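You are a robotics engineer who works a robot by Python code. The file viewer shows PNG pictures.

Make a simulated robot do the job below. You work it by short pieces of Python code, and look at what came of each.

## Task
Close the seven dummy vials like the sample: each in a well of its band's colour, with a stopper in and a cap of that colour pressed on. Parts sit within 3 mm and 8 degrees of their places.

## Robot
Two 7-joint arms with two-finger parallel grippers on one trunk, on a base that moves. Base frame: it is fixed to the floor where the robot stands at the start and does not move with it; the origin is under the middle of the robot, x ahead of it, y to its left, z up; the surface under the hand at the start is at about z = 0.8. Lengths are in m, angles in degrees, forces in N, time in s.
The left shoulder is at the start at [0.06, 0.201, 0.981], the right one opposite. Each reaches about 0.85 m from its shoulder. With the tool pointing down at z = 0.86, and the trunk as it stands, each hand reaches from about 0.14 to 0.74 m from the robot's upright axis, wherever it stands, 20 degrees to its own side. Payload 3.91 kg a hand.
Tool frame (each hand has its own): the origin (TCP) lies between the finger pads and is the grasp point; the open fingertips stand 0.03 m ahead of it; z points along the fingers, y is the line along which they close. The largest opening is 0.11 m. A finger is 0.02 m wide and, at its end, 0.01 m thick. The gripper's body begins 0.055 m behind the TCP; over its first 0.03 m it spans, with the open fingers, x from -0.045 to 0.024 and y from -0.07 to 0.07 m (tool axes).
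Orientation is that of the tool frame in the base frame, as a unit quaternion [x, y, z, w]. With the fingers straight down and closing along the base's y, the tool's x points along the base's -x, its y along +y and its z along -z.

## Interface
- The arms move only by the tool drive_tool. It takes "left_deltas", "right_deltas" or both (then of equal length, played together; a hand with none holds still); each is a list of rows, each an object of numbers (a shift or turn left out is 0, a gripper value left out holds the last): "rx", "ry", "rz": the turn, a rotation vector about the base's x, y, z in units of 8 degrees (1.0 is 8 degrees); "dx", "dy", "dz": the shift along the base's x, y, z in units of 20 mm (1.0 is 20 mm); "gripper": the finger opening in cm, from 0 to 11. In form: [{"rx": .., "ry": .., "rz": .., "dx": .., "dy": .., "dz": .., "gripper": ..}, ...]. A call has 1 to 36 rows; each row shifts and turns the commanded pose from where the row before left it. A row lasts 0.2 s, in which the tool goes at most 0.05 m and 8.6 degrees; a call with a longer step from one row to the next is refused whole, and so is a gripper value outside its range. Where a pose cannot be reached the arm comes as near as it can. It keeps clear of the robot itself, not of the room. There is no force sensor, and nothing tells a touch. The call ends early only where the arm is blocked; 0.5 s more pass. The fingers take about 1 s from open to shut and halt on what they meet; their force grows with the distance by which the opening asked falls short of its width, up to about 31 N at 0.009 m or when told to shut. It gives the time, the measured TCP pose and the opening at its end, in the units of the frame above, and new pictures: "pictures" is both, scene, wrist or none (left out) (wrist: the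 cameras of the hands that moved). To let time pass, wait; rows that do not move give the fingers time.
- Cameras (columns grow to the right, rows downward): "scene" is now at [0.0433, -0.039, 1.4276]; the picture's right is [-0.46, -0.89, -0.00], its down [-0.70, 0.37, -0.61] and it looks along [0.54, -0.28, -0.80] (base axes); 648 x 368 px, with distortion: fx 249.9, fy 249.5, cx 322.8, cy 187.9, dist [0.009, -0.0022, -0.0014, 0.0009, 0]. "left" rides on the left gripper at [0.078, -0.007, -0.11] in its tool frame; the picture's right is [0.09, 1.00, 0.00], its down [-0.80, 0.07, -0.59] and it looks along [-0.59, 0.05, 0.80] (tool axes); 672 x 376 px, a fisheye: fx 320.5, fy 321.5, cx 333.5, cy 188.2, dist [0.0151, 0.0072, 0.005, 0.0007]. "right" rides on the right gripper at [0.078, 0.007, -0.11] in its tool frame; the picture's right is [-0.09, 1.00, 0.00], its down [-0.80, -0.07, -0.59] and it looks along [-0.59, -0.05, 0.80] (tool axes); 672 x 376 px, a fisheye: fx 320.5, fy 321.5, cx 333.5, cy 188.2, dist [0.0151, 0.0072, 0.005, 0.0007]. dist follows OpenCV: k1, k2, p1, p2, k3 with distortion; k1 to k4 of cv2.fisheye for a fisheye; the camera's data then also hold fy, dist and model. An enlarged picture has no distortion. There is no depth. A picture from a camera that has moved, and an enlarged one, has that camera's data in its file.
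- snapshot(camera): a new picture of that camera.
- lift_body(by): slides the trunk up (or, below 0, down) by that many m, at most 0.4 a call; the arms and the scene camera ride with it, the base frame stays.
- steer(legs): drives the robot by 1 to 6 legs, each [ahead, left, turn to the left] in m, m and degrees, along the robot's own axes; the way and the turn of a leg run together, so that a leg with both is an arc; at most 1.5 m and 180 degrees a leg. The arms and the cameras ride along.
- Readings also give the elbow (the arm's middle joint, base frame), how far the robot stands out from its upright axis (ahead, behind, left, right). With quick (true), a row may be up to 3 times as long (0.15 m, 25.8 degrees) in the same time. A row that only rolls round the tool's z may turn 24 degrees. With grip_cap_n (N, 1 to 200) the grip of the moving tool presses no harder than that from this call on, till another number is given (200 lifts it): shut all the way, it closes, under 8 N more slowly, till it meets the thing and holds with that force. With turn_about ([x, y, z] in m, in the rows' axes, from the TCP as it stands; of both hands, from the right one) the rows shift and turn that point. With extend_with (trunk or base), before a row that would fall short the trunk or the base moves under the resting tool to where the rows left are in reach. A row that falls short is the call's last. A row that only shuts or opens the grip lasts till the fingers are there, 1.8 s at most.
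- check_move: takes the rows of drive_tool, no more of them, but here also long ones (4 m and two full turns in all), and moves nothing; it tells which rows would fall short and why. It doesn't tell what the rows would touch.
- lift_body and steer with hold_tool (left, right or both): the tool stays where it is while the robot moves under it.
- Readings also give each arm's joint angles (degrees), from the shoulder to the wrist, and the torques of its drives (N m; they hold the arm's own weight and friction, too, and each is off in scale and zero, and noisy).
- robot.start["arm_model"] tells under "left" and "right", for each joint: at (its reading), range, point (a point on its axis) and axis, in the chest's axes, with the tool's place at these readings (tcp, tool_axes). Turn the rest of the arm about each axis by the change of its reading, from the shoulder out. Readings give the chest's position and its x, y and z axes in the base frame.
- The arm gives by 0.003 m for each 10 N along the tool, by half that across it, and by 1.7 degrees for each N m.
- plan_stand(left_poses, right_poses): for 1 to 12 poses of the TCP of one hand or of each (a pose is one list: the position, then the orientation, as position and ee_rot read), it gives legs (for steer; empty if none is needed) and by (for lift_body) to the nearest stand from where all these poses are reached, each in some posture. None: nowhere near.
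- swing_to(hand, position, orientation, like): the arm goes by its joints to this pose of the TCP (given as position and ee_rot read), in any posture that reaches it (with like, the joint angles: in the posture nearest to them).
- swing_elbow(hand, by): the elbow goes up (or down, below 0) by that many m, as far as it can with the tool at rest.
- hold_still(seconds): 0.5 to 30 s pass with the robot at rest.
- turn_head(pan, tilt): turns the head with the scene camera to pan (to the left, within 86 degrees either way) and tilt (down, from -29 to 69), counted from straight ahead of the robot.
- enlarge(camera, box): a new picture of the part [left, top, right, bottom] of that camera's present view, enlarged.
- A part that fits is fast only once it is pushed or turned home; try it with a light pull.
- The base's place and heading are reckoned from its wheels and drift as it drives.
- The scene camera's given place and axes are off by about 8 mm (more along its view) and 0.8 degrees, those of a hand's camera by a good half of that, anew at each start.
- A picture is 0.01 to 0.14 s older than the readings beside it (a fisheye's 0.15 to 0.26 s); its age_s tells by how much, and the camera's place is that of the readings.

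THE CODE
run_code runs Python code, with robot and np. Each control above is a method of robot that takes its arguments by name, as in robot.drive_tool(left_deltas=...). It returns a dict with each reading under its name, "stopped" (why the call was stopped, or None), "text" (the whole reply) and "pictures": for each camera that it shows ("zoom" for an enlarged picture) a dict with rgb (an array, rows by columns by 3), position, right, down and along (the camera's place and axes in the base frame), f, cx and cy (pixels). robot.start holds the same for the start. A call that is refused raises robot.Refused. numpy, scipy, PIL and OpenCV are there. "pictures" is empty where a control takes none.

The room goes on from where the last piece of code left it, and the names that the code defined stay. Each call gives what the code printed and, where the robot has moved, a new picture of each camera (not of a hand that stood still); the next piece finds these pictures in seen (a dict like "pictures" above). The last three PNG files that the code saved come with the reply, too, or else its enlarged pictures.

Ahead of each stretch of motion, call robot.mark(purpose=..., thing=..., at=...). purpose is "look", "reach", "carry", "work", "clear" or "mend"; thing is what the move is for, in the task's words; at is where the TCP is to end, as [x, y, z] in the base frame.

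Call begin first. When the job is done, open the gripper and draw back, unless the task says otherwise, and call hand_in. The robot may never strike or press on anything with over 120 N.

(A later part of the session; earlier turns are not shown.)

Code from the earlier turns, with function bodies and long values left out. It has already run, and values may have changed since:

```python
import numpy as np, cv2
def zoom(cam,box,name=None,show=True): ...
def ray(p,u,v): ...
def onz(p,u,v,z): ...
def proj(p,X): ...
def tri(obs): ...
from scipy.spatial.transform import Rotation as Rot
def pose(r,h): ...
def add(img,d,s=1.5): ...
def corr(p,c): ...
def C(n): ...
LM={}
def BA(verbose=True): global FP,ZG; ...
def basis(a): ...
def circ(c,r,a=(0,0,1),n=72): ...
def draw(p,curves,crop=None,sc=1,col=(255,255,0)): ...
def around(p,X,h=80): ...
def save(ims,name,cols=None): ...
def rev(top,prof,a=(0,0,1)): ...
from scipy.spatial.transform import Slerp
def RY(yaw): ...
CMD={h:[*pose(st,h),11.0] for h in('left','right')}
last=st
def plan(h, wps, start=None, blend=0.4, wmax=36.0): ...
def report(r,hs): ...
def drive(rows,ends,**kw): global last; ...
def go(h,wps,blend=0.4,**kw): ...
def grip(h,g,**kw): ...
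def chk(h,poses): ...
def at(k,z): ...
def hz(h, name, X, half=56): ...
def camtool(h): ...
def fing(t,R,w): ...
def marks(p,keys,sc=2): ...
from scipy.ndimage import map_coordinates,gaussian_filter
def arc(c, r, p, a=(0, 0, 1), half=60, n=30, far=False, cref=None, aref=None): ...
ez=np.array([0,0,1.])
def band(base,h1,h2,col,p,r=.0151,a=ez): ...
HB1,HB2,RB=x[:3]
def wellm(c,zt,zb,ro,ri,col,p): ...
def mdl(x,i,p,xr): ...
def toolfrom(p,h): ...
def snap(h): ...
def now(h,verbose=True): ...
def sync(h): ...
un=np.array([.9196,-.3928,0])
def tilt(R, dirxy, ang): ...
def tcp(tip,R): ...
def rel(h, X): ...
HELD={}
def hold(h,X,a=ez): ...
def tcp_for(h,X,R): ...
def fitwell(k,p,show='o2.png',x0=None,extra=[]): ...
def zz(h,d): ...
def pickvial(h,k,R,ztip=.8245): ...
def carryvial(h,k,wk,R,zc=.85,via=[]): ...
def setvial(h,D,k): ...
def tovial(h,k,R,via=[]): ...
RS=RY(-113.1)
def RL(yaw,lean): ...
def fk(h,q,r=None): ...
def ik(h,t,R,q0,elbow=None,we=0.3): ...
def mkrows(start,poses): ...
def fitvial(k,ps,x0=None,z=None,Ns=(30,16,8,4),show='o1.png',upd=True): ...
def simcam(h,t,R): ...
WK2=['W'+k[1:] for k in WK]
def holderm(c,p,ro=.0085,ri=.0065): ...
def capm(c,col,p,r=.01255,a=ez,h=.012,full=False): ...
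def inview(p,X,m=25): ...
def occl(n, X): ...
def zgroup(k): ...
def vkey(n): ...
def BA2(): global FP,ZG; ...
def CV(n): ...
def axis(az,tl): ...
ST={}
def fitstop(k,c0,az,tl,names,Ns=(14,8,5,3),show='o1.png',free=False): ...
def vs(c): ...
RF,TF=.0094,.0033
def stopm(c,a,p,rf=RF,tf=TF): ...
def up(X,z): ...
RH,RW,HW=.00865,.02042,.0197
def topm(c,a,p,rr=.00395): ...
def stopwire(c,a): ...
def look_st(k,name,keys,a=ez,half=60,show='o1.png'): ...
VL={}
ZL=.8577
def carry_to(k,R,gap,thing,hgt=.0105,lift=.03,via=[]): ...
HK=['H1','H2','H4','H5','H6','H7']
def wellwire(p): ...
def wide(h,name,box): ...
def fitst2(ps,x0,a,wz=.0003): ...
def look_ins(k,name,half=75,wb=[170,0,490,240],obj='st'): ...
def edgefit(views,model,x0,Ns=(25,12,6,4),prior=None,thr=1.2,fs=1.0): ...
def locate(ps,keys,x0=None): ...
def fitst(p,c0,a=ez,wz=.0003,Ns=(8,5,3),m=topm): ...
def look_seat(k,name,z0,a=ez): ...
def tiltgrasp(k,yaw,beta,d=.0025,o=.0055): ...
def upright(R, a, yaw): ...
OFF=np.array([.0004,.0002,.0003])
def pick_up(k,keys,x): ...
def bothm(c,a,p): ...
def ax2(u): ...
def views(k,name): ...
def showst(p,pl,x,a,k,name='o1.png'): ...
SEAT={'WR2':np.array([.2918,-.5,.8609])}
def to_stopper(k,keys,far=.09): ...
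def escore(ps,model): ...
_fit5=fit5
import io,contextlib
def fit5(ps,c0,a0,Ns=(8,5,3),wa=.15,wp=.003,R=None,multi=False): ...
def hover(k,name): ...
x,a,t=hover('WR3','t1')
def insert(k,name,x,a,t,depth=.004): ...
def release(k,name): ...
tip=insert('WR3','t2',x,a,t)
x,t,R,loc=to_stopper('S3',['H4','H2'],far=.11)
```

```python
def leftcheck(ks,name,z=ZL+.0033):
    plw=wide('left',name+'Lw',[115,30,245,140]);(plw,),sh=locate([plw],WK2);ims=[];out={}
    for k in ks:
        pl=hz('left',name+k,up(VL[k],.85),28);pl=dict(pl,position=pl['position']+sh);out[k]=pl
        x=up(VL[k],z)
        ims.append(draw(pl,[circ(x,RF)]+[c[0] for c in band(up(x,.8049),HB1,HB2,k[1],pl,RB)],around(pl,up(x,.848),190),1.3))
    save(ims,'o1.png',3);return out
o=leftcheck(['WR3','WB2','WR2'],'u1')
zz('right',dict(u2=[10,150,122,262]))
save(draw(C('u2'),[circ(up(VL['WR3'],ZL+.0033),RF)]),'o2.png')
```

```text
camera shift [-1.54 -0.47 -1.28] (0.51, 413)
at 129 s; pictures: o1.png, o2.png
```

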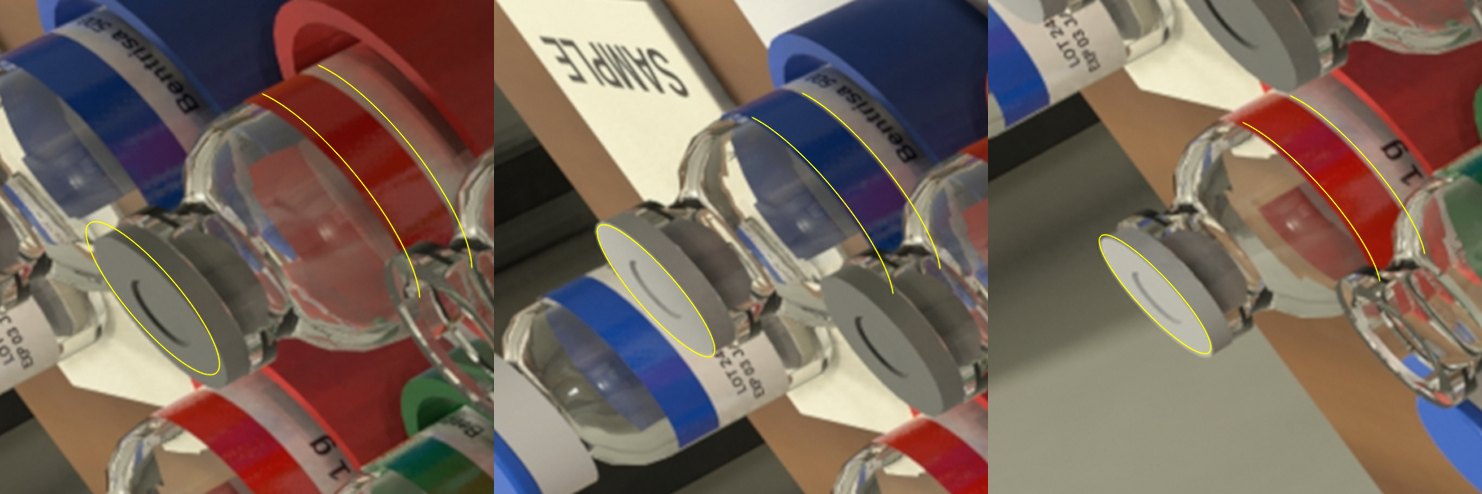

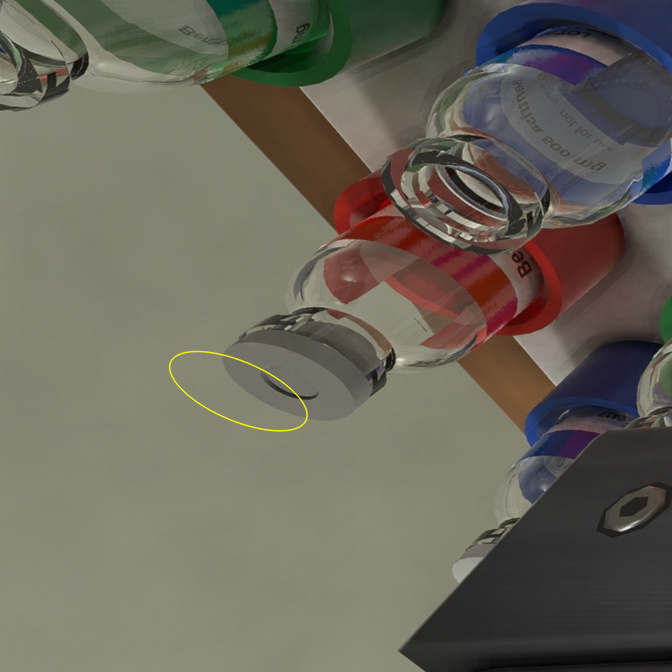

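```python
pr=C('u2');pl=o['WR3']
x0,y0,_,_=[int(c) for c in around(pl,up(VL['WR3'],.848),190)]
X,e=tri([(pr,289,382),(pl,x0+163/1.3,y0+311/1.3)]);print((X-VL['WR3'])*1000,e)
zz('scene',dict(u3=[340,178,445,235]))
(ps,),_=locate([C('u3')],['WR1','WG2'])
save([draw(pr,wellwire(pr)+[circ(X,RF)]),draw(ps,wellwire(ps)+[circ(X,RF)]),draw(pl,wellwire(pl)+[circ(X,RF)])],'o1.png',2)
```

```text
[ 1.7765 -3.3271  0.7018] [1.6, 1.6]
camera shift [-0.21 -0.1   0.11] (0.29, 48)
at 129 s; pictures: o1.png
```

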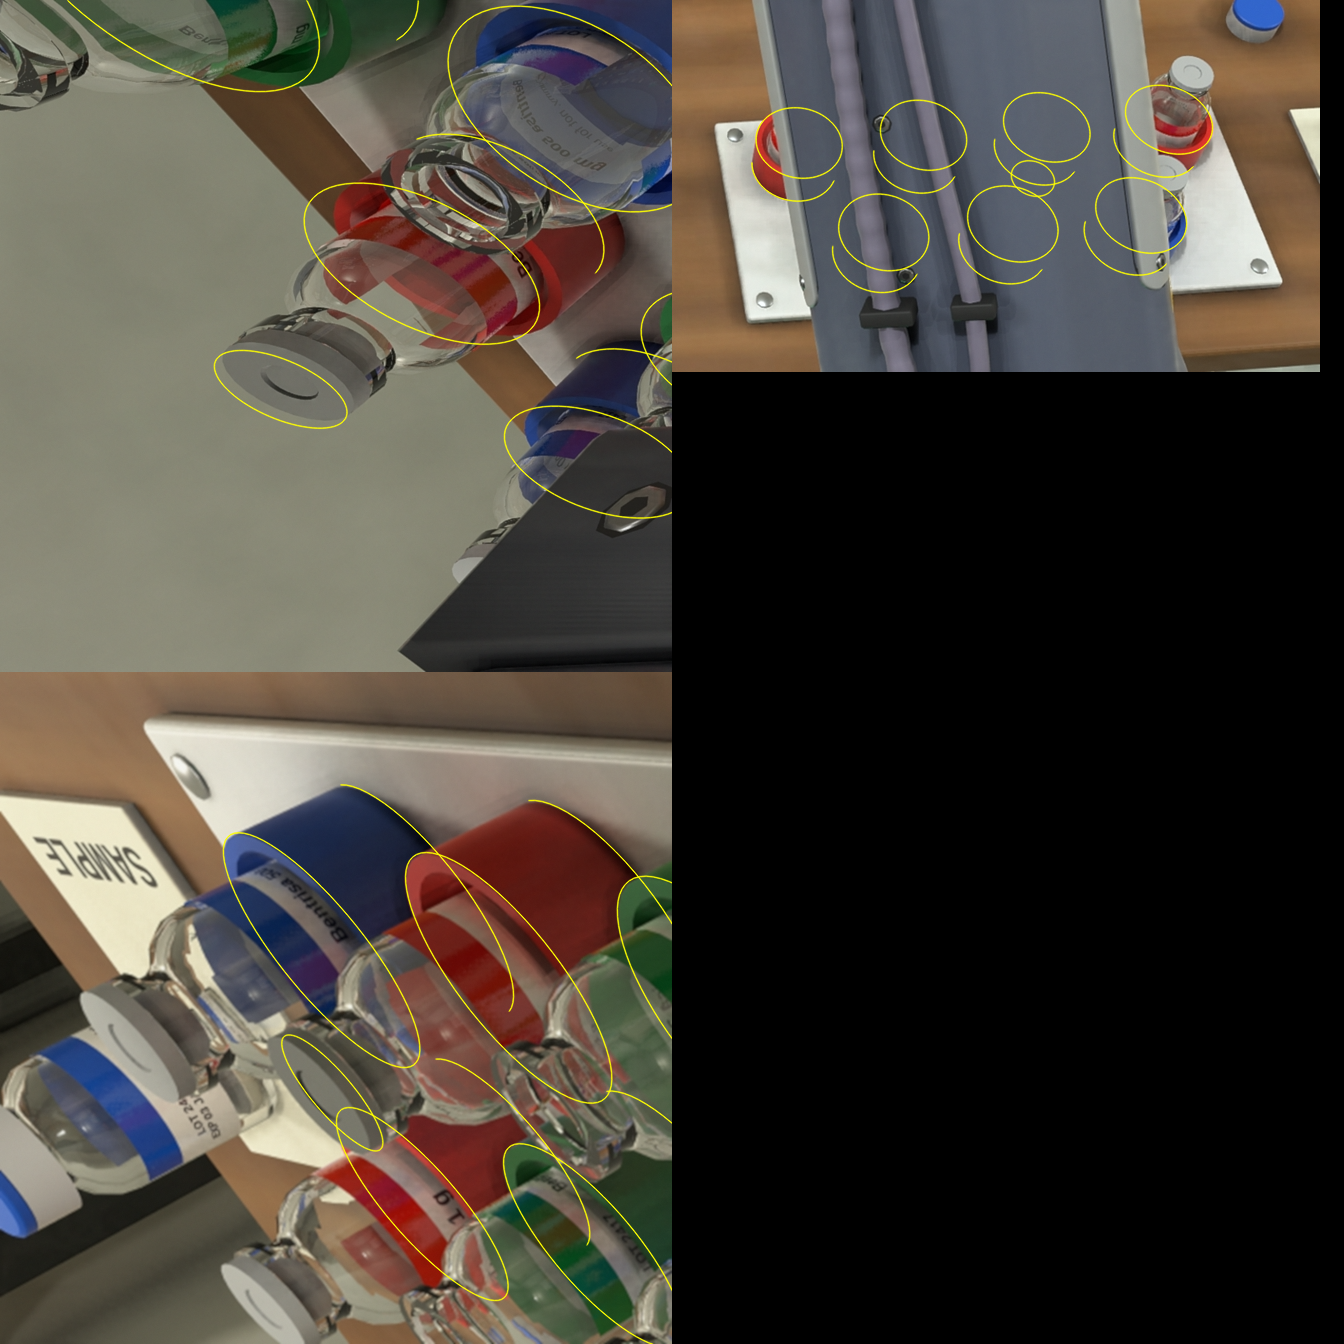

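```python
def pick_up(k,keys,x):
    e=up(x,ST[k][0][2]+.0265)-OFF*[1,1,0]
    go('right',[(e,RS,None,.04)]);grip('right',0,grip_cap_n=12)
    x,t,R,loc=look_st(k,k+'_g',keys,half=70,show='og.png');HELD['right']=(loc+[.0004,0,-.001],R.T@ez)
    assert .0172<last['right_width']<.0195 and 23<loc[2]*1000<28
OFF=np.array([.0001,0.,.0003])
pick_up('S3',['H4','H2'],x)
OFF=np.array([.0002,.0002,.0015])
carry_to('WG2',RS,.003,'stopper',lift=.04,via=[(up(CMD['right'][0]+[-.05,.035,0],.915),None,None,.16)])
x,a,t=hover('WG2','v1')
```

```text
right t=129.9 pos [ 0.4571 -0.4503  0.8495] err mm [0.1 0.6 1. ] rot err [ 0.    0.   -0.16] w 0.029 q [-10.3, 43.8, -62.0, 86.7, 26.7, 57.2, 62.2] tau [-4.21, -11.84, -2.22, -4.42, 0.08, -0.11, 0.0]
right t=131.1 pos [ 0.4566 -0.4499  0.85  ] err mm [-0.4  1.   1.5] rot err [-0.1  -0.06 -0.16] w 0.0179 q [-10.5, 43.8, -62.1, 86.8, 26.6, 57.1, 62.2] tau [-5.49, -12.07, -2.05, -4.84, 0.26, -0.19, 0.07]
Traceback (most recent call last):
  File "code60", line 45, in locate
    x,q=edgefit(ps,mk(0),np.zeros(3) if x0 is None else x0,Ns=(18,8),prior=pr,thr=2)
        ~~~~~~~^^^^^^^^^^^^^^^^^^^^^^^^^^^^^^^^^^^^^^^^^^^^^^^^^^^^^^^^^^^^^^^^^^^^^
  File "code60", line 28, in edgefit
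    x=least_squares(res,x,x_scale='jac').x
      ~~~~~~~~~~~~~^^^^^^^^^^^^^^^^^^^^^
  File "code60", line 26, in res
    r=raw(x);r=np.sign(r)*np.sqrt(np.log1p((r/f)**2))
  File "code60", line 24, in raw
    return np.concatenate([((proj(views[i],cs[i][j][0])-e)*n).sum(1)[ok] for i,j,ok,e,n in M])
           ~~~~~~~~~~~~~~^^^^^^^^^^^^^^^^^^^^^^^^^^^^^^^^^^^^^^^^^^^^^^^^^^^^^^^^^^^^^^^^^^^^^
ValueError: need at least one array to concatenate
at 131 s; pictures: scene, right, 379_zoom.png
```

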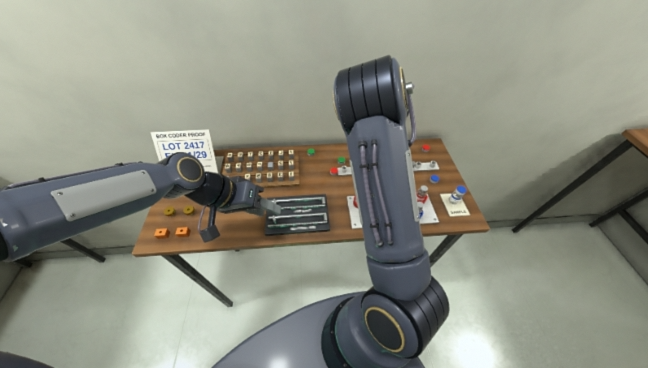

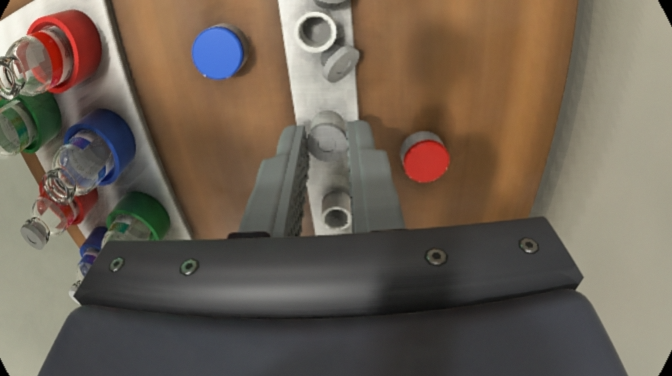

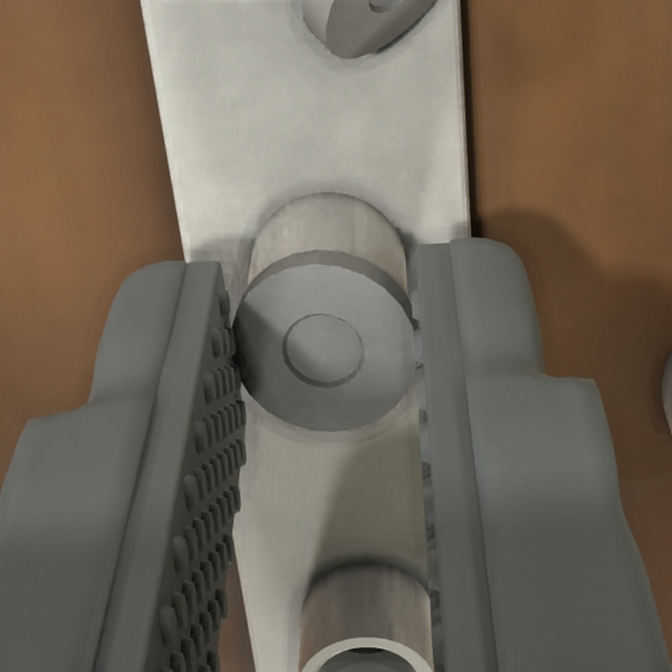

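```python
p=C('S3_g');t,R=toolfrom(snap('right'),'right')
x=fitst(p,onz(p,323,350,t[2]-.026),ez,wz=.003);loc=R.T@(x-t);print(loc*1000);HELD['right']=(loc,R.T@ez)
OFF=np.array([.0002,.0002,.0015])
carry_to('WG2',RS,.003,'stopper',lift=.04,via=[(up(CMD['right'][0]+[-.05,.035,0],.915),None,None,.16)])
x,a,t=hover('WG2','v1')
```

```text
stopper [ 0.4565 -0.4487  0.824 ] [0.09 0.38 0.6 ] (1.42, 96)
[ 1.3993 -0.2838 25.3939]
right t=134.0 pos [ 0.3003 -0.3406  0.8951] err mm [0.3 1.1 0. ] rot err [ 0.    0.   -0.16] w 0.0179 q [-62.7, 24.3, -98.7, 124.9, 10.3, 47.4, 72.8] tau [-1.92, -0.85, -0.78, -4.42, 0.08, -0.1, 0.0]
camera shift [0.04 0.88 0.62] (0.31, 441)
camera shift [-1.66 -0.62 -1.43] (0.56, 591)
[2.21, 2.2, 2.2, 2.2, 2.2, 2.2, 2.2, 2.19, 2.17, 2.16, 1.99, 1.98, 1.97, 1.97, 1.43]
fit5 [ 0.3    -0.3399  0.8722] [-0.    0.01 -0.  ] axis [-0.0888  0.0618  0.9941] tilt 6.2 (0.52, 243)
vial by band [ 0.4037 -0.0804] (0.96, 58)
plug tip - mouth [ 0.4047 -0.479   4.0447] in tool [ 1.3082 -0.2887 25.3446] [ 0.0192 -0.108  -0.994 ] tcp-cmd [-0.2212  0.4913  2.4363]
at 134 s; pictures: scene, right, o1.png
```

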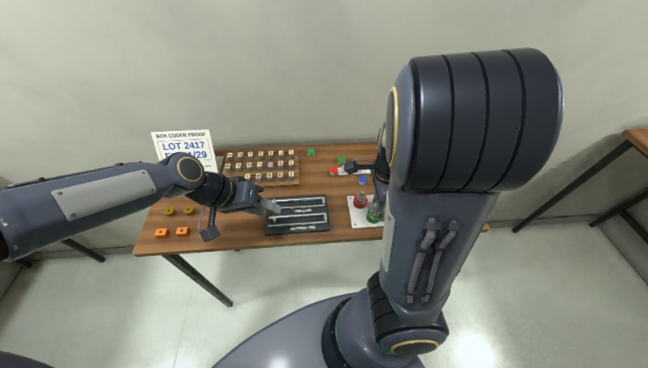

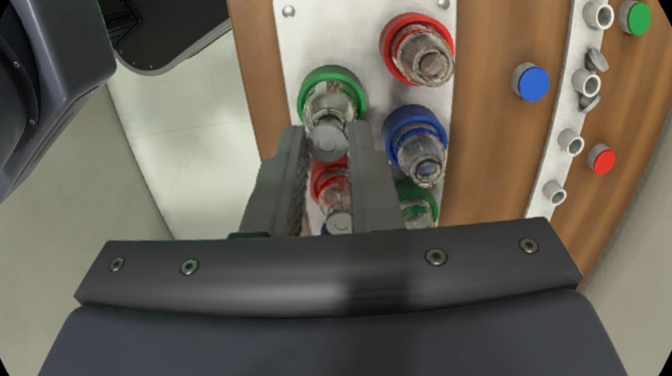

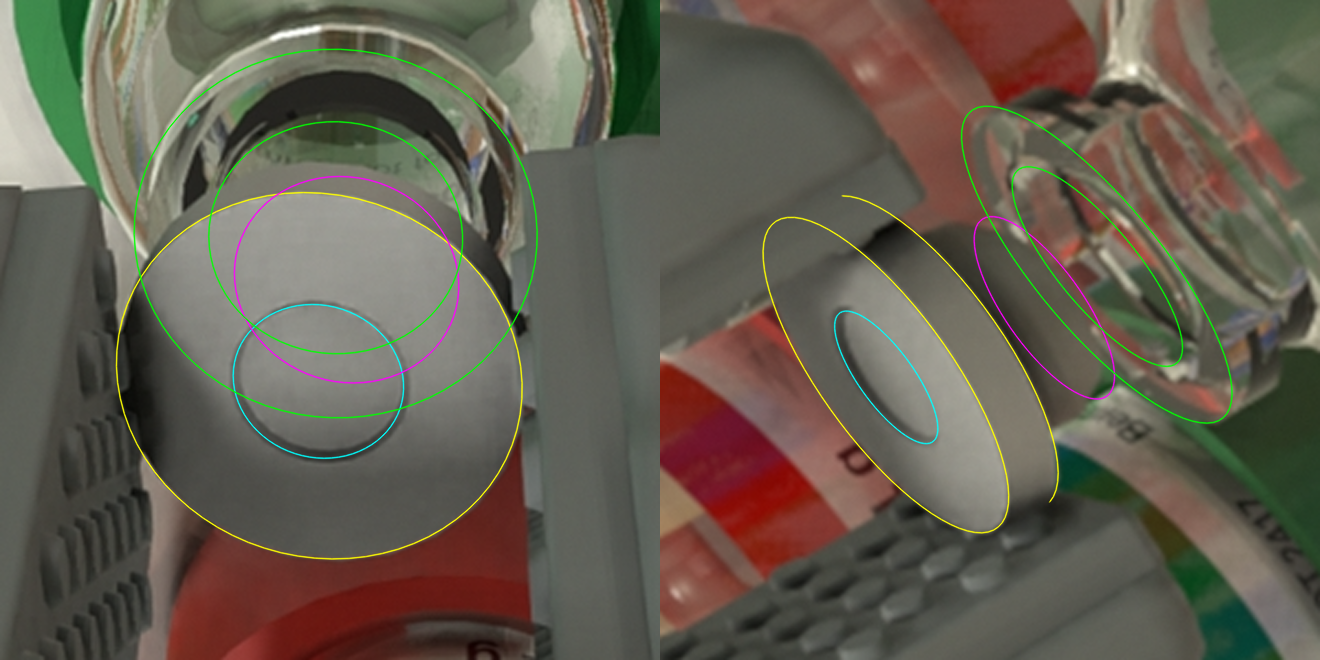

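```python
tip=insert('WG2','v2',x,a,t,depth=.0038)
assert tip[2]<-.0025
release('WG2','v3')
```

```text
right t=135.9 pos [ 0.3005 -0.3396  0.8883] err mm [0.8 1.7 0.7] rot err [ 0.    0.   -0.06] w 0.0179 q [-60.2, 24.1, -96.2, 125.6, 10.5, 45.7, 72.6] tau [-2.25, -0.3, -1.07, -4.46, 0.06, 0.05, 0.06]
camera shift [ 0.99 -0.57 -0.03] (0.31, 417)
camera shift [-1.66 -0.68 -1.44] (0.55, 561)
fit5 [ 0.3    -0.3402  0.8632] [ 0.09 -0.15 -0.1 ] axis [-0.0865  0.0628  0.9943] tilt 6.1 (0.5, 245)
plug tip - mouth [ 0.3948 -0.8123 -4.9211] tcp-cmd [-0.0633 -0.0518  1.0157]
right t=136.8 pos [ 0.3001 -0.34    0.8879] err mm [0.4 1.3 0.3] rot err [ 0.    0.   -0.06] w 0.0289 q [-60.0, 24.1, -96.1, 125.6, 10.5, 45.7, 72.5] tau [-2.16, -0.25, -0.83, -4.58, 0.09, 0.05, 0.05]
camera shift [ 1.1  -0.61 -1.06] (0.36, 435)
camera shift [-1.56 -0.72 -1.58] (0.51, 597)
fit5 [ 0.3005 -0.3401  0.8608] [-0.02 -0.07 -0.16] axis [0.     0.0106 0.9999] tilt 0.6 (0.69, 247)
top above lip [-0.0164 -0.0725  3.1431]
at 137 s; pictures: scene, right, o2.png, os.png
```

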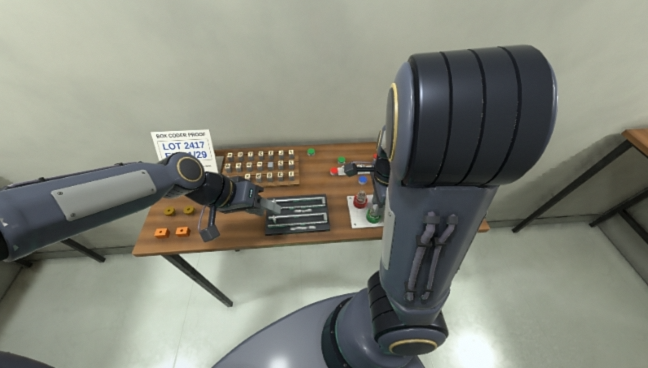

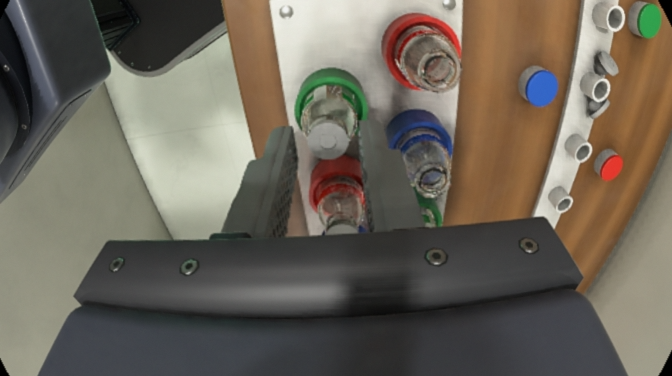

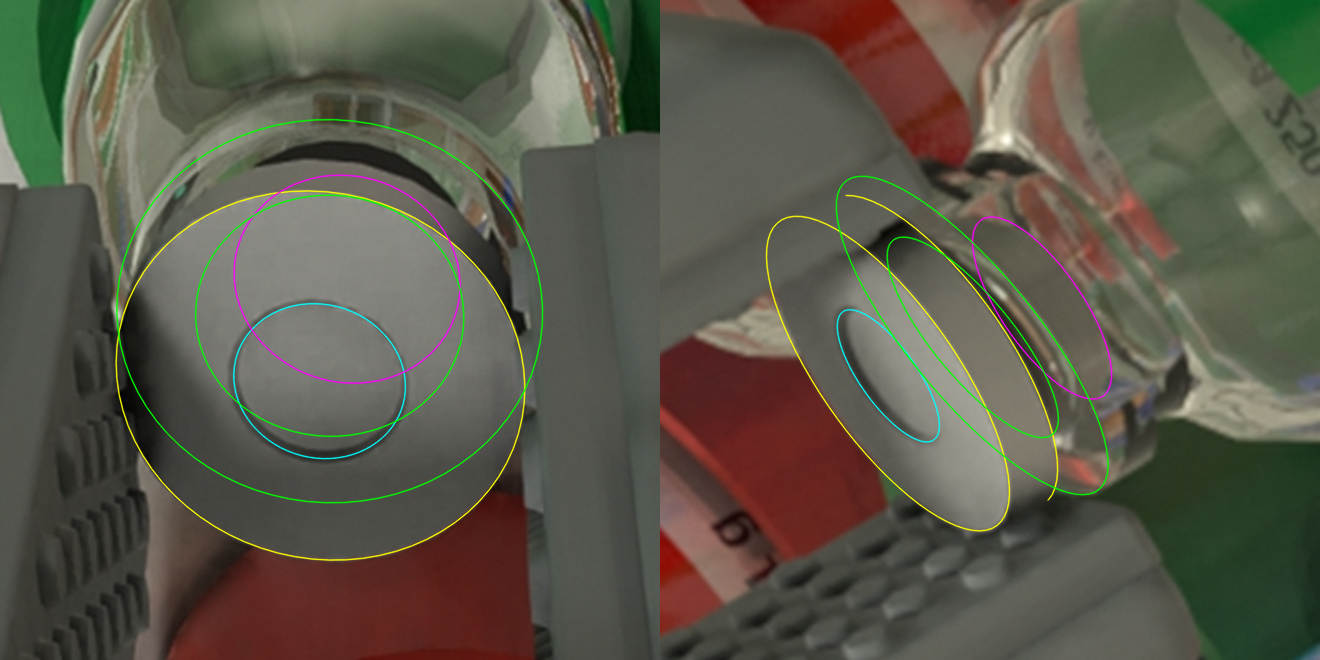

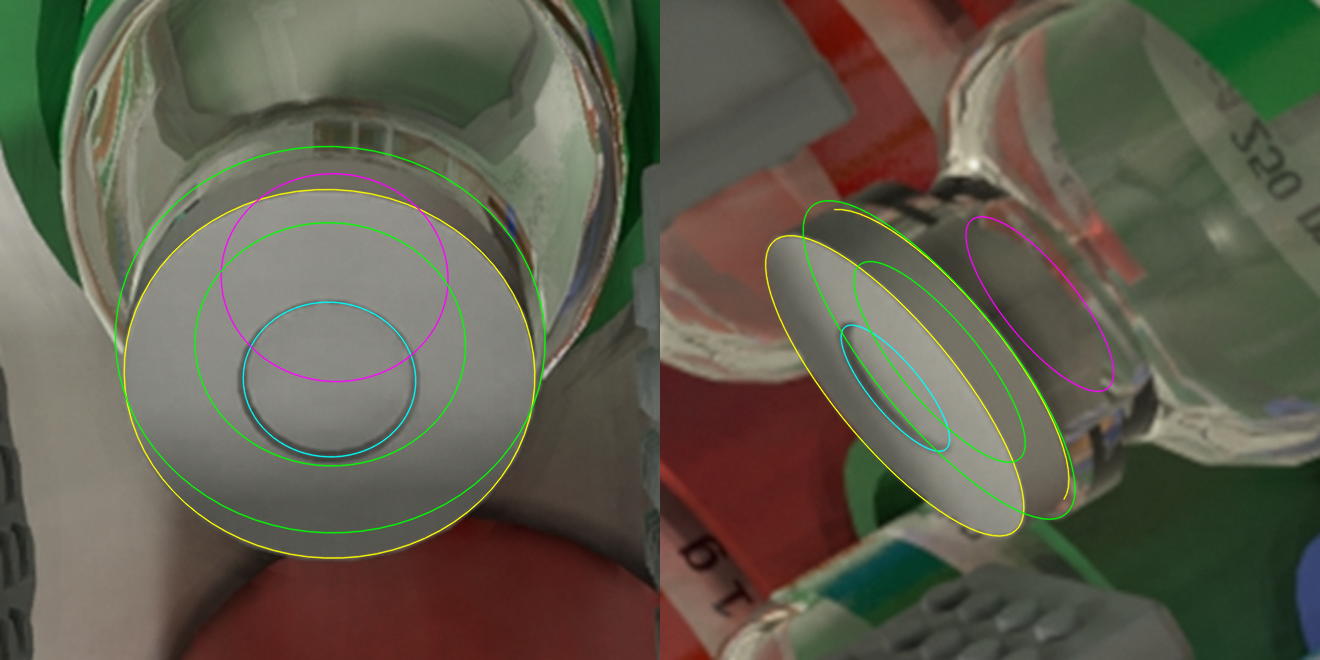

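```python
LM['H3']=up(ST['S3'][0],.8183)
def fingerpts(t,R,w):
    o=[]
    for s in(-1,1):
        g=np.array(np.meshgrid(np.linspace(-.01,.01,21),np.linspace(0,.01,6),np.linspace(-.0,.03,31))).reshape(3,-1).T
        g[:,1]=s*(w/2+g[:,1]+np.where(g[:,2]<.008,g[:,1]*.5,0));o.append(g)
    return t+np.vstack(o)@R.T
def clear(t,R,w):
    P=fingerpts(t,R,w);out={'strip':round((P[:,2].min()-.8037)*1000,1)}
    for k in HK+['H3','cG1','cR1','cR2','cB1']:
        rr,zt=(.0087,.8188) if k[0]=='H' else(.0127,.812)
        dr=np.linalg.norm(P[:,:2]-LM[k][:2],axis=1)-rr;dz=P[:,2]-zt;d=np.where((dr>0)&(dz>0),np.hypot(dr,dz),np.maximum(dr,dz)).min()
        if d<.006: out[k]=round(d*1000,1)
    return {k:float(v) for k,v in out.items()}
TG={'S1':(ST['S1'][2]-180,35,.0027,-.0025,.027,'WR1',-105),'S6':(ST['S6'][2]-180,35,.0027,-.0025,.027,'WB1',-105),'S2':(ST['S2'][2],20,.0025,.0035,.024,'WG1',-105)}
ST['S2']=(np.array([.4796,-.4246,.8133]),axis(-64,55),-64,55)
for k,(yw,b,d,o_,w,wk,yi) in TG.items():
    t1,R1=tiltgrasp(k,yw,b,d,o_);R2=upright(R1,ST[k][1],yi);t2=tcp(up(VL[wk],.86),R2)
    print(k,clear(t1,R1,w),clear(t1,R1,.018))
    body=t1+np.array([[x,y,z] for x in(-.05,.03) for y in(-.07,.07) for z in(-.055,-.11)]+[[.078+dx,dy,-.11+dz] for dx in(-.025,.025) for dy in(-.025,.025) for dz in(-.04,.01)])@R1.T
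    wr=t1-R1[:,2]*.205
    print('  body n max',(body@un).max().round(3),'z min',body[:,2].min().round(3),'wrist n',round(wr@un+.055,3))
    chk('right',[(CMD['right'][0]+[0,0,.03],RS),(t1+[0,0,.04],R1),(t1,R1),(t1+[0,0,.07],R1),(t2+[0,0,.03],R2),(t2,R2)])
```

```text
S1 {'strip': 2.1, 'H1': 4.0} {'strip': 2.1, 'H1': 4.0, 'H2': 2.9}
  body n max 0.704 z min 0.859 wrist n 0.703
every row is in reach
S6 {'strip': 2.1, 'H5': 3.5, 'H6': 5.9} {'strip': 2.1, 'H5': 3.5, 'H6': 2.3}
  body n max 0.708 z min 0.859 wrist n 0.71
every row is in reach
S2 {'strip': 1.6, 'H2': 3.6, 'H3': 0.9} {'strip': 1.6, 'H2': 2.6, 'H3': 3.9}
  body n max 0.726 z min 0.871 wrist n 0.724
every row is in reach
at 137 s; pictures: scene
```

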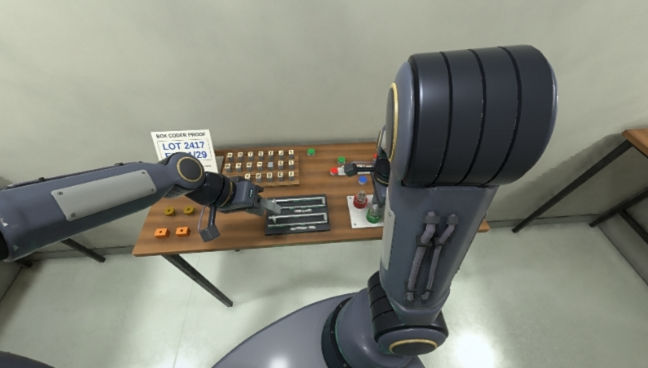

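```python
def look_tilt(k,name,keys,show='o1.png',multi=True):
    c,a,_,_=ST[k]
    p=hz('right',name,c-a*.003,60);pw=hz('right',name+'w',c,115)
    (p,pw),sh=locate([p,pw],keys)
    x,q=edgefit([p],lambda x,i,p,xr: bothm(x,a,p),c,(10,6,3),prior=lambda x:(x[2:]-c[2])/.0002,thr=.6);print('stopper shift',(x-c)*1000,q)
    t,R=toolfrom(snap('right'),'right');t=t+sh;loc=R.T@(x-a*TF/2-t)
    print('flange mid in tool',loc*1000,'tcp-cmd',(t-CMD['right'][0])*1000,clear(t,R,last['right_width']))
    hw=[circ(LM[j],RH) for j in keys]
    save([draw(p,stopwire(x,a)+fing(t,R,last['right_width'])+hw),draw(pw,hw)],show)
    return x,t,R,loc
def to_tilt(k,keys,far=.09,g=2.9):
    yw,b,d,o_,w,wk,yi=TG[k];t1,R1=tiltgrasp(k,yw,b,d,o_);c0=CMD['right'][0];Rc=CMD['right'][1]
    robot.mark(purpose='reach',thing='stopper',at=t1.tolist())
    e=t1+[0,0,.018]-OFF;dd=e-c0;dd[2]=0;L=np.linalg.norm(dd);dd/=L
    sl=Slerp([0,1],Rot.from_matrix([Rc,R1]))
    go('right',[(c0+[0,0,.025],None,None,.09),(up(c0+dd*far,.915),sl(far/L*.9).as_matrix(),g,.17),(e+[0,0,.025],R1,g,.17),(e,R1,None,.06)])
    return look_tilt(k,k+'_h',keys)
OFF=np.array([.0002,.0002,.0005])
x,t,R,loc=to_tilt('S1',['H2','H1','H3'])
```

```text
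right t=139.6 pos [ 0.5006 -0.3793  0.8553] err mm [0.9 1.3 1.7] rot err [-0.1  -0.11  0.07] w 0.0289 q [-25.5, 70.9, -75.5, 71.8, 15.4, 75.5, 105.1] tau [-6.07, -15.38, -4.51, -3.12, -0.56, 0.05, -0.01]
camera shift [ 0.64 -0.94 -0.74] (0.41, 188)
stopper shift [-0.0919  0.0593 -0.3045] (0.59, 123)
flange mid in tool [13.2729 -0.4565 41.607 ] tcp-cmd [ 0.1499 -0.3689  0.0361] {'strip': 19.7}
at 140 s; pictures: scene, right, o1.png
```

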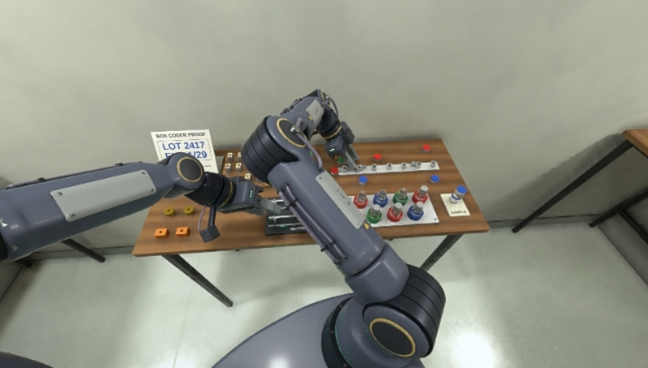

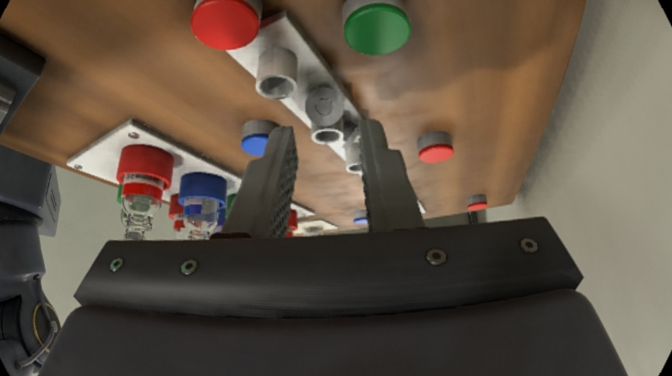

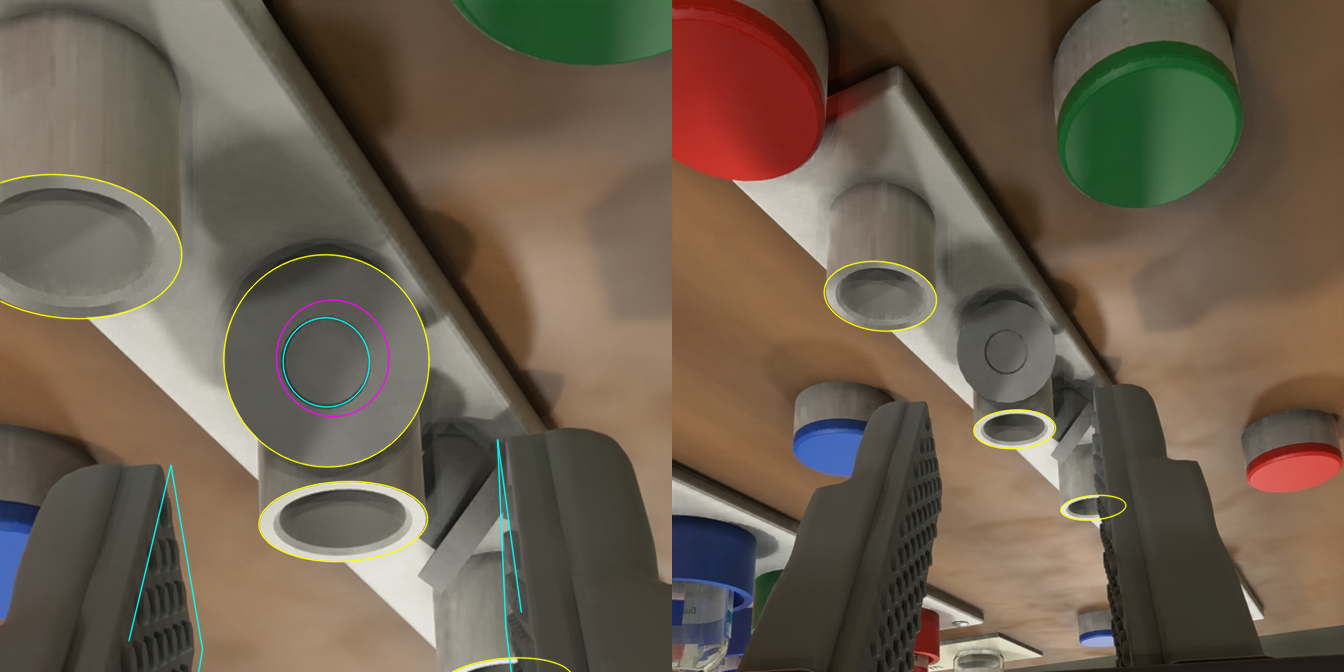

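```python
def down_tilt(k,keys,t,R,loc,bias=[0,0,.0003]):
    yw,b,d,o_,w,wk,yi=TG[k];e=axis(ST[k][2],90);s=np.sign(R[:,0]@e)
    tgt=np.array([-s*o_,0,.03-d]);dd=R@(loc-tgt)+bias;print('move',dd*1000)
    c0=CMD['right'][0]
    go('right',[(c0+[dd[0],dd[1],-.004],None,None,.03),(c0+dd,None,None,.03)])
    return look_tilt(k,k+'_d',keys)
x,t,R,loc=down_tilt('S1',['H2','H1'],t,R,loc)
```

```text
move [  0.0263   0.7087 -17.6011]
right t=141.1 pos [ 0.5008 -0.3799  0.8354] err mm [ 1.1 -0.  -0.6] rot err [-0.07  0.02 -0.08] w 0.0289 q [-24.6, 72.4, -74.4, 72.0, 16.1, 73.9, 105.8] tau [-6.14, -15.72, -4.65, -3.2, -0.56, 0.13, 0.04]
camera shift [-0.18 -0.61 -0.1 ] (0.29, 162)
stopper shift [ 0.2521  0.2449 -0.0674] (0.96, 123)
flange mid in tool [ 2.6886 -0.6327 26.4586] tcp-cmd [ 0.4643 -1.1577 -0.5509] {'strip': 1.4, 'H1': 3.9}
at 141 s; pictures: scene, right, o1.png
```

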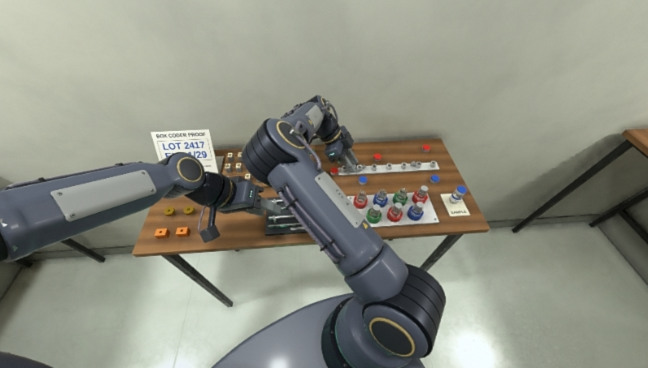

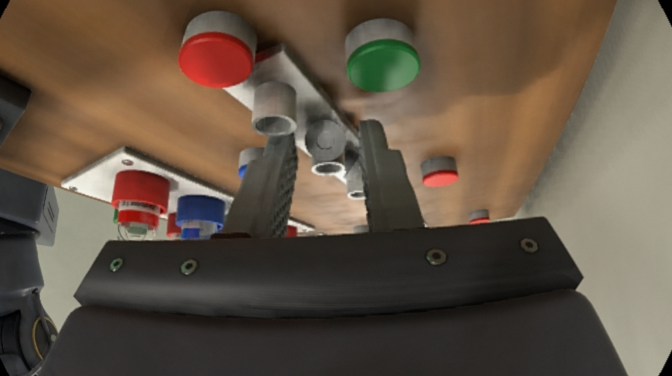

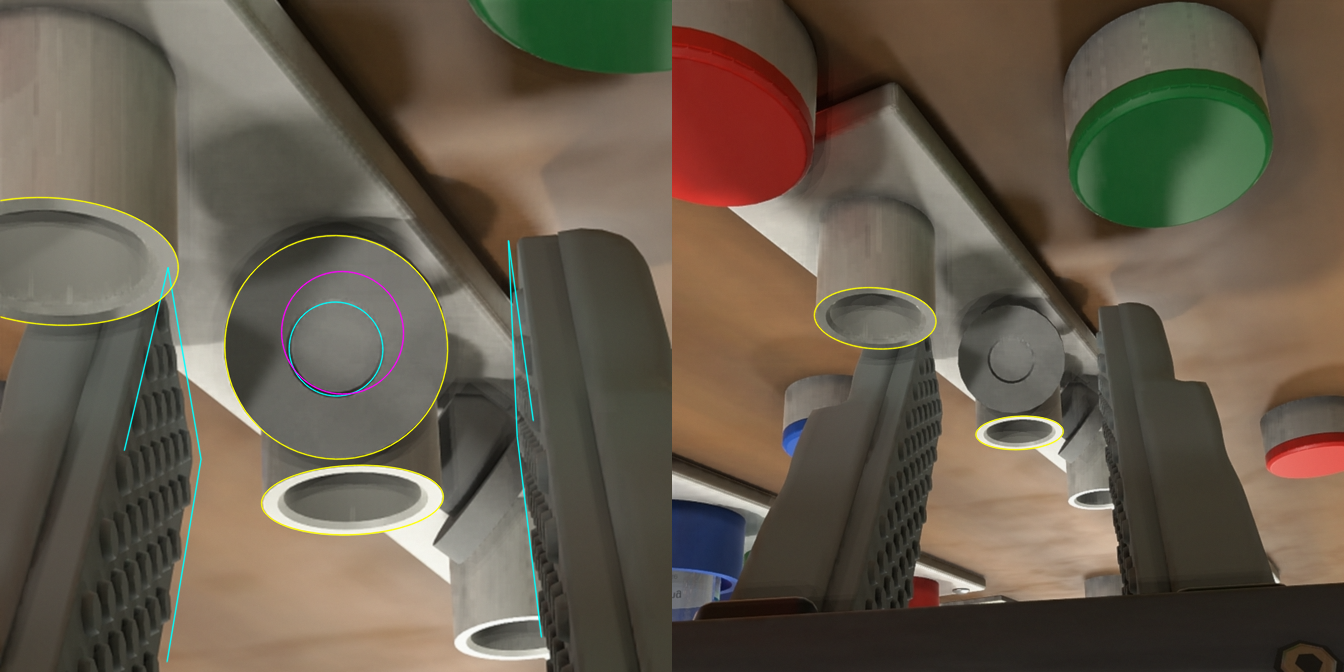

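```python
def grip_tilt(k,keys):
    grip('right',0,grip_cap_n=12)
    x,t,R,loc=look_tilt(k,k+'_g',keys,show='og.png');HELD['right']=(R.T@(x-t),R.T@ST[k][1]);print(HELD['right'])
grip_tilt('S1',['H2','H1'])
```

```text
right t=142.2 pos [ 0.5003 -0.3794  0.8359] err mm [ 0.6  0.5 -0.1] rot err [-0.29 -0.31  0.04] w 0.0181 q [-24.9, 72.4, -74.5, 72.4, 16.1, 73.5, 106.0] tau [-5.95, -15.97, -4.75, -3.01, -0.5, 0.06, 0.04]
camera shift [ 0.28 -0.07 -2.06] (0.5, 147)
stopper shift [0.3102 0.279  0.0141] (1.24, 122)
flange mid in tool [ 2.4695 -0.0395 26.4874] tcp-cmd [ 0.1547 -0.4547 -0.598 ] {'strip': 1.3, 'H1': 3.6, 'H2': 2.9}
(array([ 0.003 , -0.    ,  0.0249]), array([ 0.3398,  0.0033, -0.9405]))
at 142 s; pictures: scene, right, og.png
```

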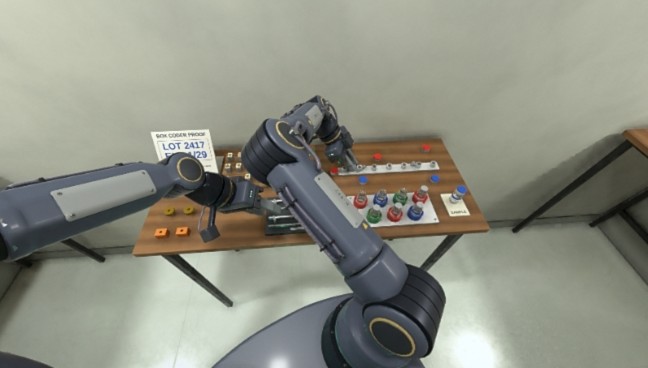

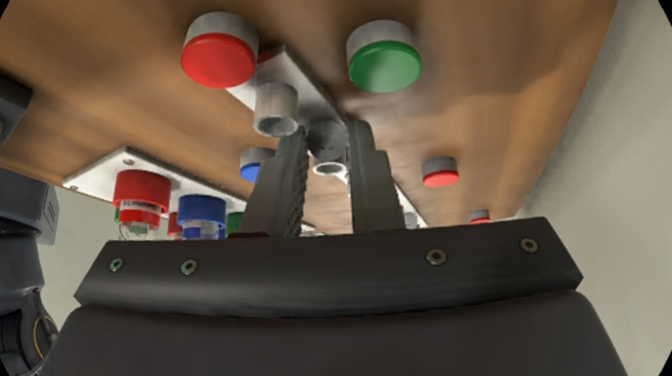

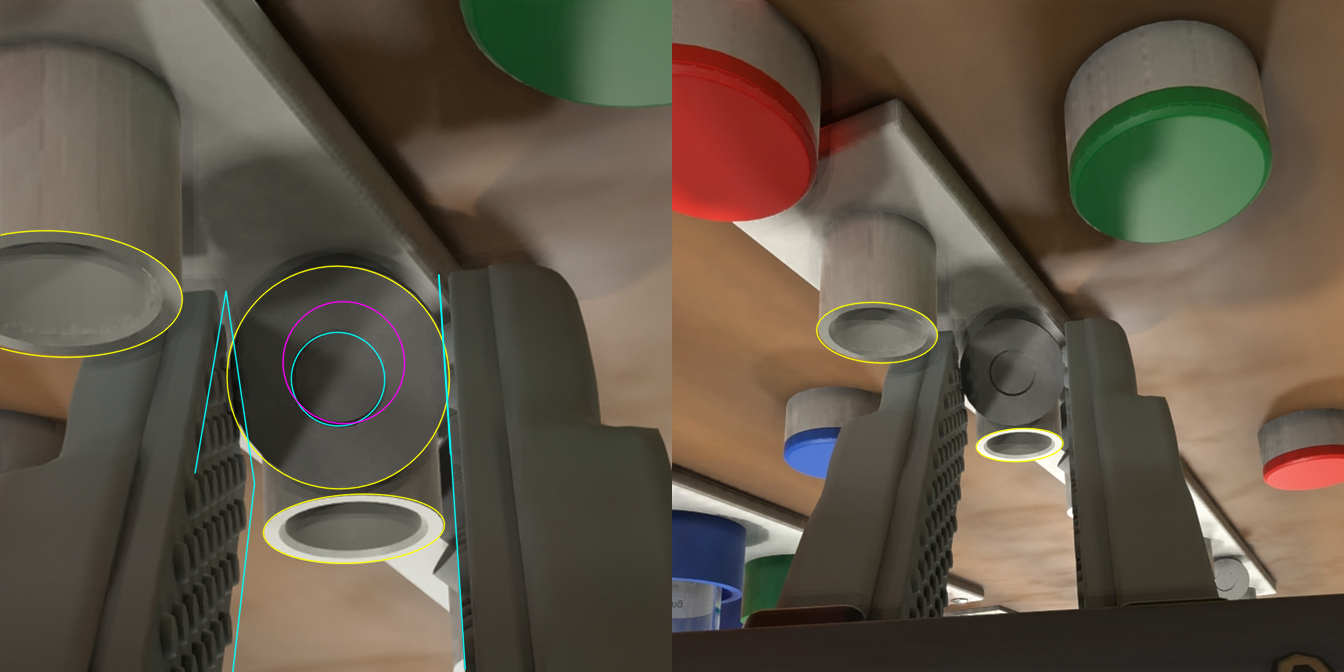

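```python
def carry_tilt(k,wk,yi,gap=.004):
    R1=CMD['right'][1];R2=upright(R1,R1@HELD['right'][1],yi);c0=CMD['right'][0]
    e=tcp_for('right',up(VL[wk],ZL+.0105+gap)-OFF,R2)
    robot.mark(purpose='carry',thing='stopper',at=(e-[0,0,gap+.004]).tolist())
    sl=Slerp([0,1],Rot.from_matrix([R1,R2]));mid=up(c0+(e-c0)*.45,e[2]+.015)
    go('right',[(c0+[0,0,.03],None,None,.08),(mid,sl(.55).as_matrix(),None,.15),(e+[0,0,.015],R2,None,.15),(e,R2,None,.05)])
OFF=np.array([.0002,.0002,.001])
carry_tilt('S1','WR1',-105)
x,a,t=hover('WR1','w1')
```

```text
right t=145.5 pos [ 0.357  -0.3447  0.8949] err mm [0.3 0.2 1.3] rot err [-0.04 -0.02 -0.3 ] w 0.0181 q [-26.4, 18.8, -67.4, 112.1, 23.9, 57.8, 52.7] tau [-1.92, -4.1, 0.19, -4.34, 0.41, 0.13, -0.01]
camera shift [-0.58 -0.12  1.35] (0.33, 234)
camera shift [-1.4  -0.93 -1.61] (0.47, 546)
[2.29, 2.28, 2.28, 2.24, 2.22, 2.05, 1.94, 1.91, 1.88, 1.85, 1.84, 1.83, 1.78, 1.69, 1.57]
fit5 [ 0.3596 -0.335   0.8712] [ 0.01 -0.   -0.01] axis [0.0071 0.0144 0.9999] tilt 0.9 (0.72, 245)
vial by band [ 0.3999 -0.4166] (0.95, 99)
plug tip - mouth [-0.3963 -1.4445  3.0272] in tool [ 2.6111 -0.1353 25.8646] [ 0.355   0.0051 -0.9349] tcp-cmd [-0.0206 -1.0513  1.0368]
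at 145 s; pictures: scene, right, o1.png
```

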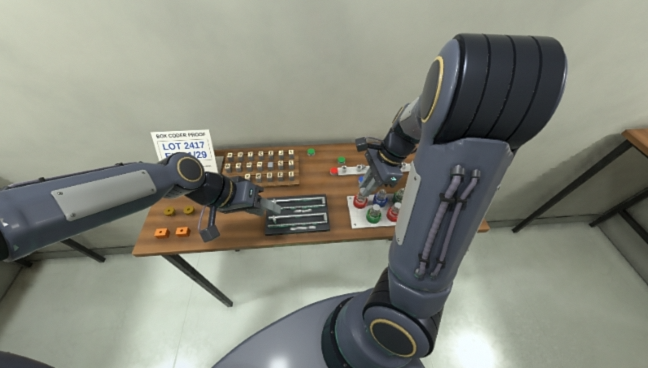

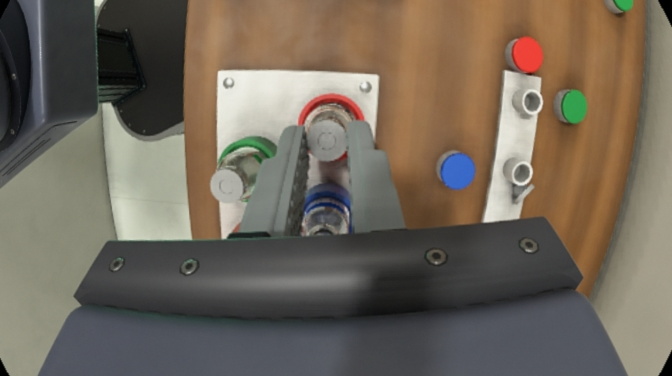

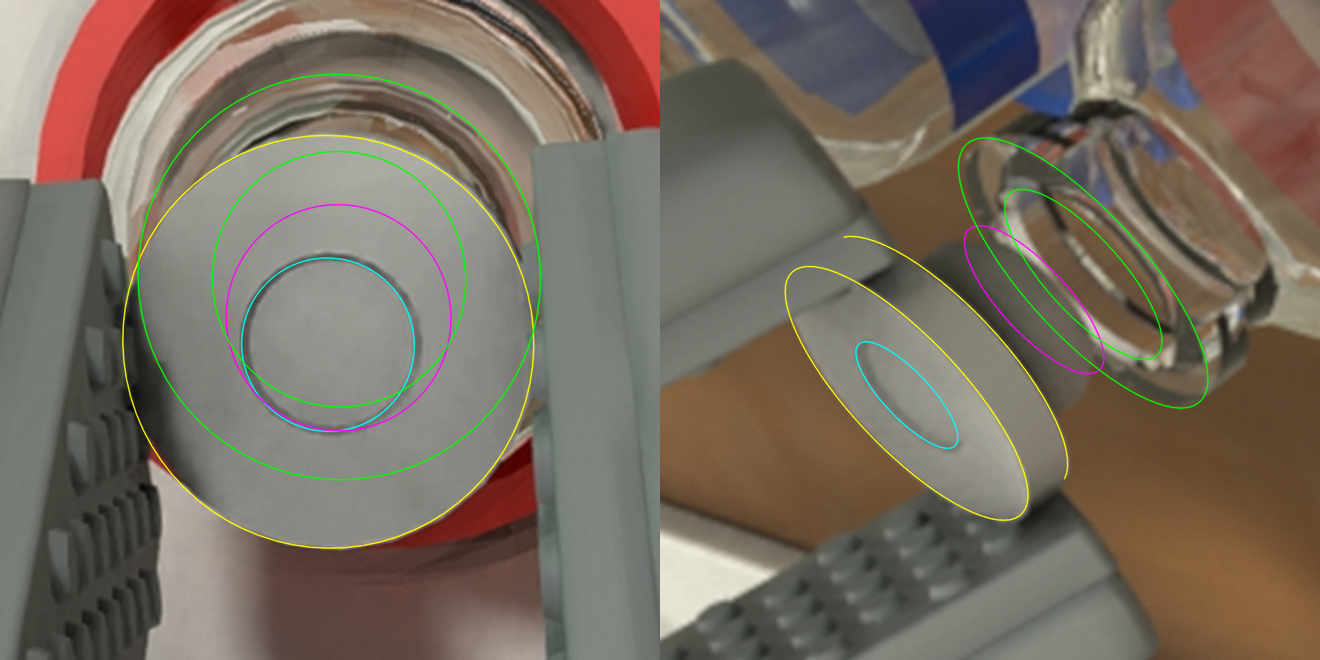

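```python
VL['WR1'][:2]+=[.0002,-.0003]
tip=insert('WR1','w2',x,a,t,depth=.0034)
assert tip[2]<-.002
release('WR1','w3')
```

```text
right t=146.4 pos [ 0.3582 -0.3441  0.8881] err mm [ 0.9 -0.4  0.5] rot err [-0.04 -0.02 -0.3 ] w 0.0181 q [-25.3, 19.7, -66.5, 112.5, 24.9, 57.0, 51.7] tau [-1.92, -4.29, 0.09, -4.09, 0.39, 0.12, 0.0]
camera shift [-0.87  0.64  1.14] (0.32, 231)
camera shift [-1.54 -0.97 -1.6 ] (0.44, 544)
fit5 [ 0.3603 -0.3339  0.8657] [ 0.01  0.1  -0.14] axis [0.0104 0.0162 0.9998] tilt 1.1 (0.7, 243)
plug tip - mouth [ 0.0551  0.0035 -2.4824] tcp-cmd [ 0.096  -1.0674  1.7154]
right t=147.2 pos [ 0.3581 -0.3442  0.888 ] err mm [ 0.8 -0.5  0.4] rot err [ 0.05  0.05 -0.28] w 0.029 q [-25.2, 19.7, -66.5, 112.4, 24.9, 57.1, 51.7] tau [-2.46, -4.96, -0.08, -4.45, 0.32, 0.23, 0.05]
camera shift [-0.9   0.55  0.37] (0.26, 269)
camera shift [-1.58 -0.97 -1.61] (0.45, 546)
fit5 [ 0.3601 -0.3341  0.8608] [ 0.   -0.02 -0.21] axis [0.005  0.0114 0.9999] tilt 0.7 (0.77, 248)
top above lip [ 0.0043 -0.0228  3.0865]
at 147 s; pictures: scene, right, o2.png, os.png
```

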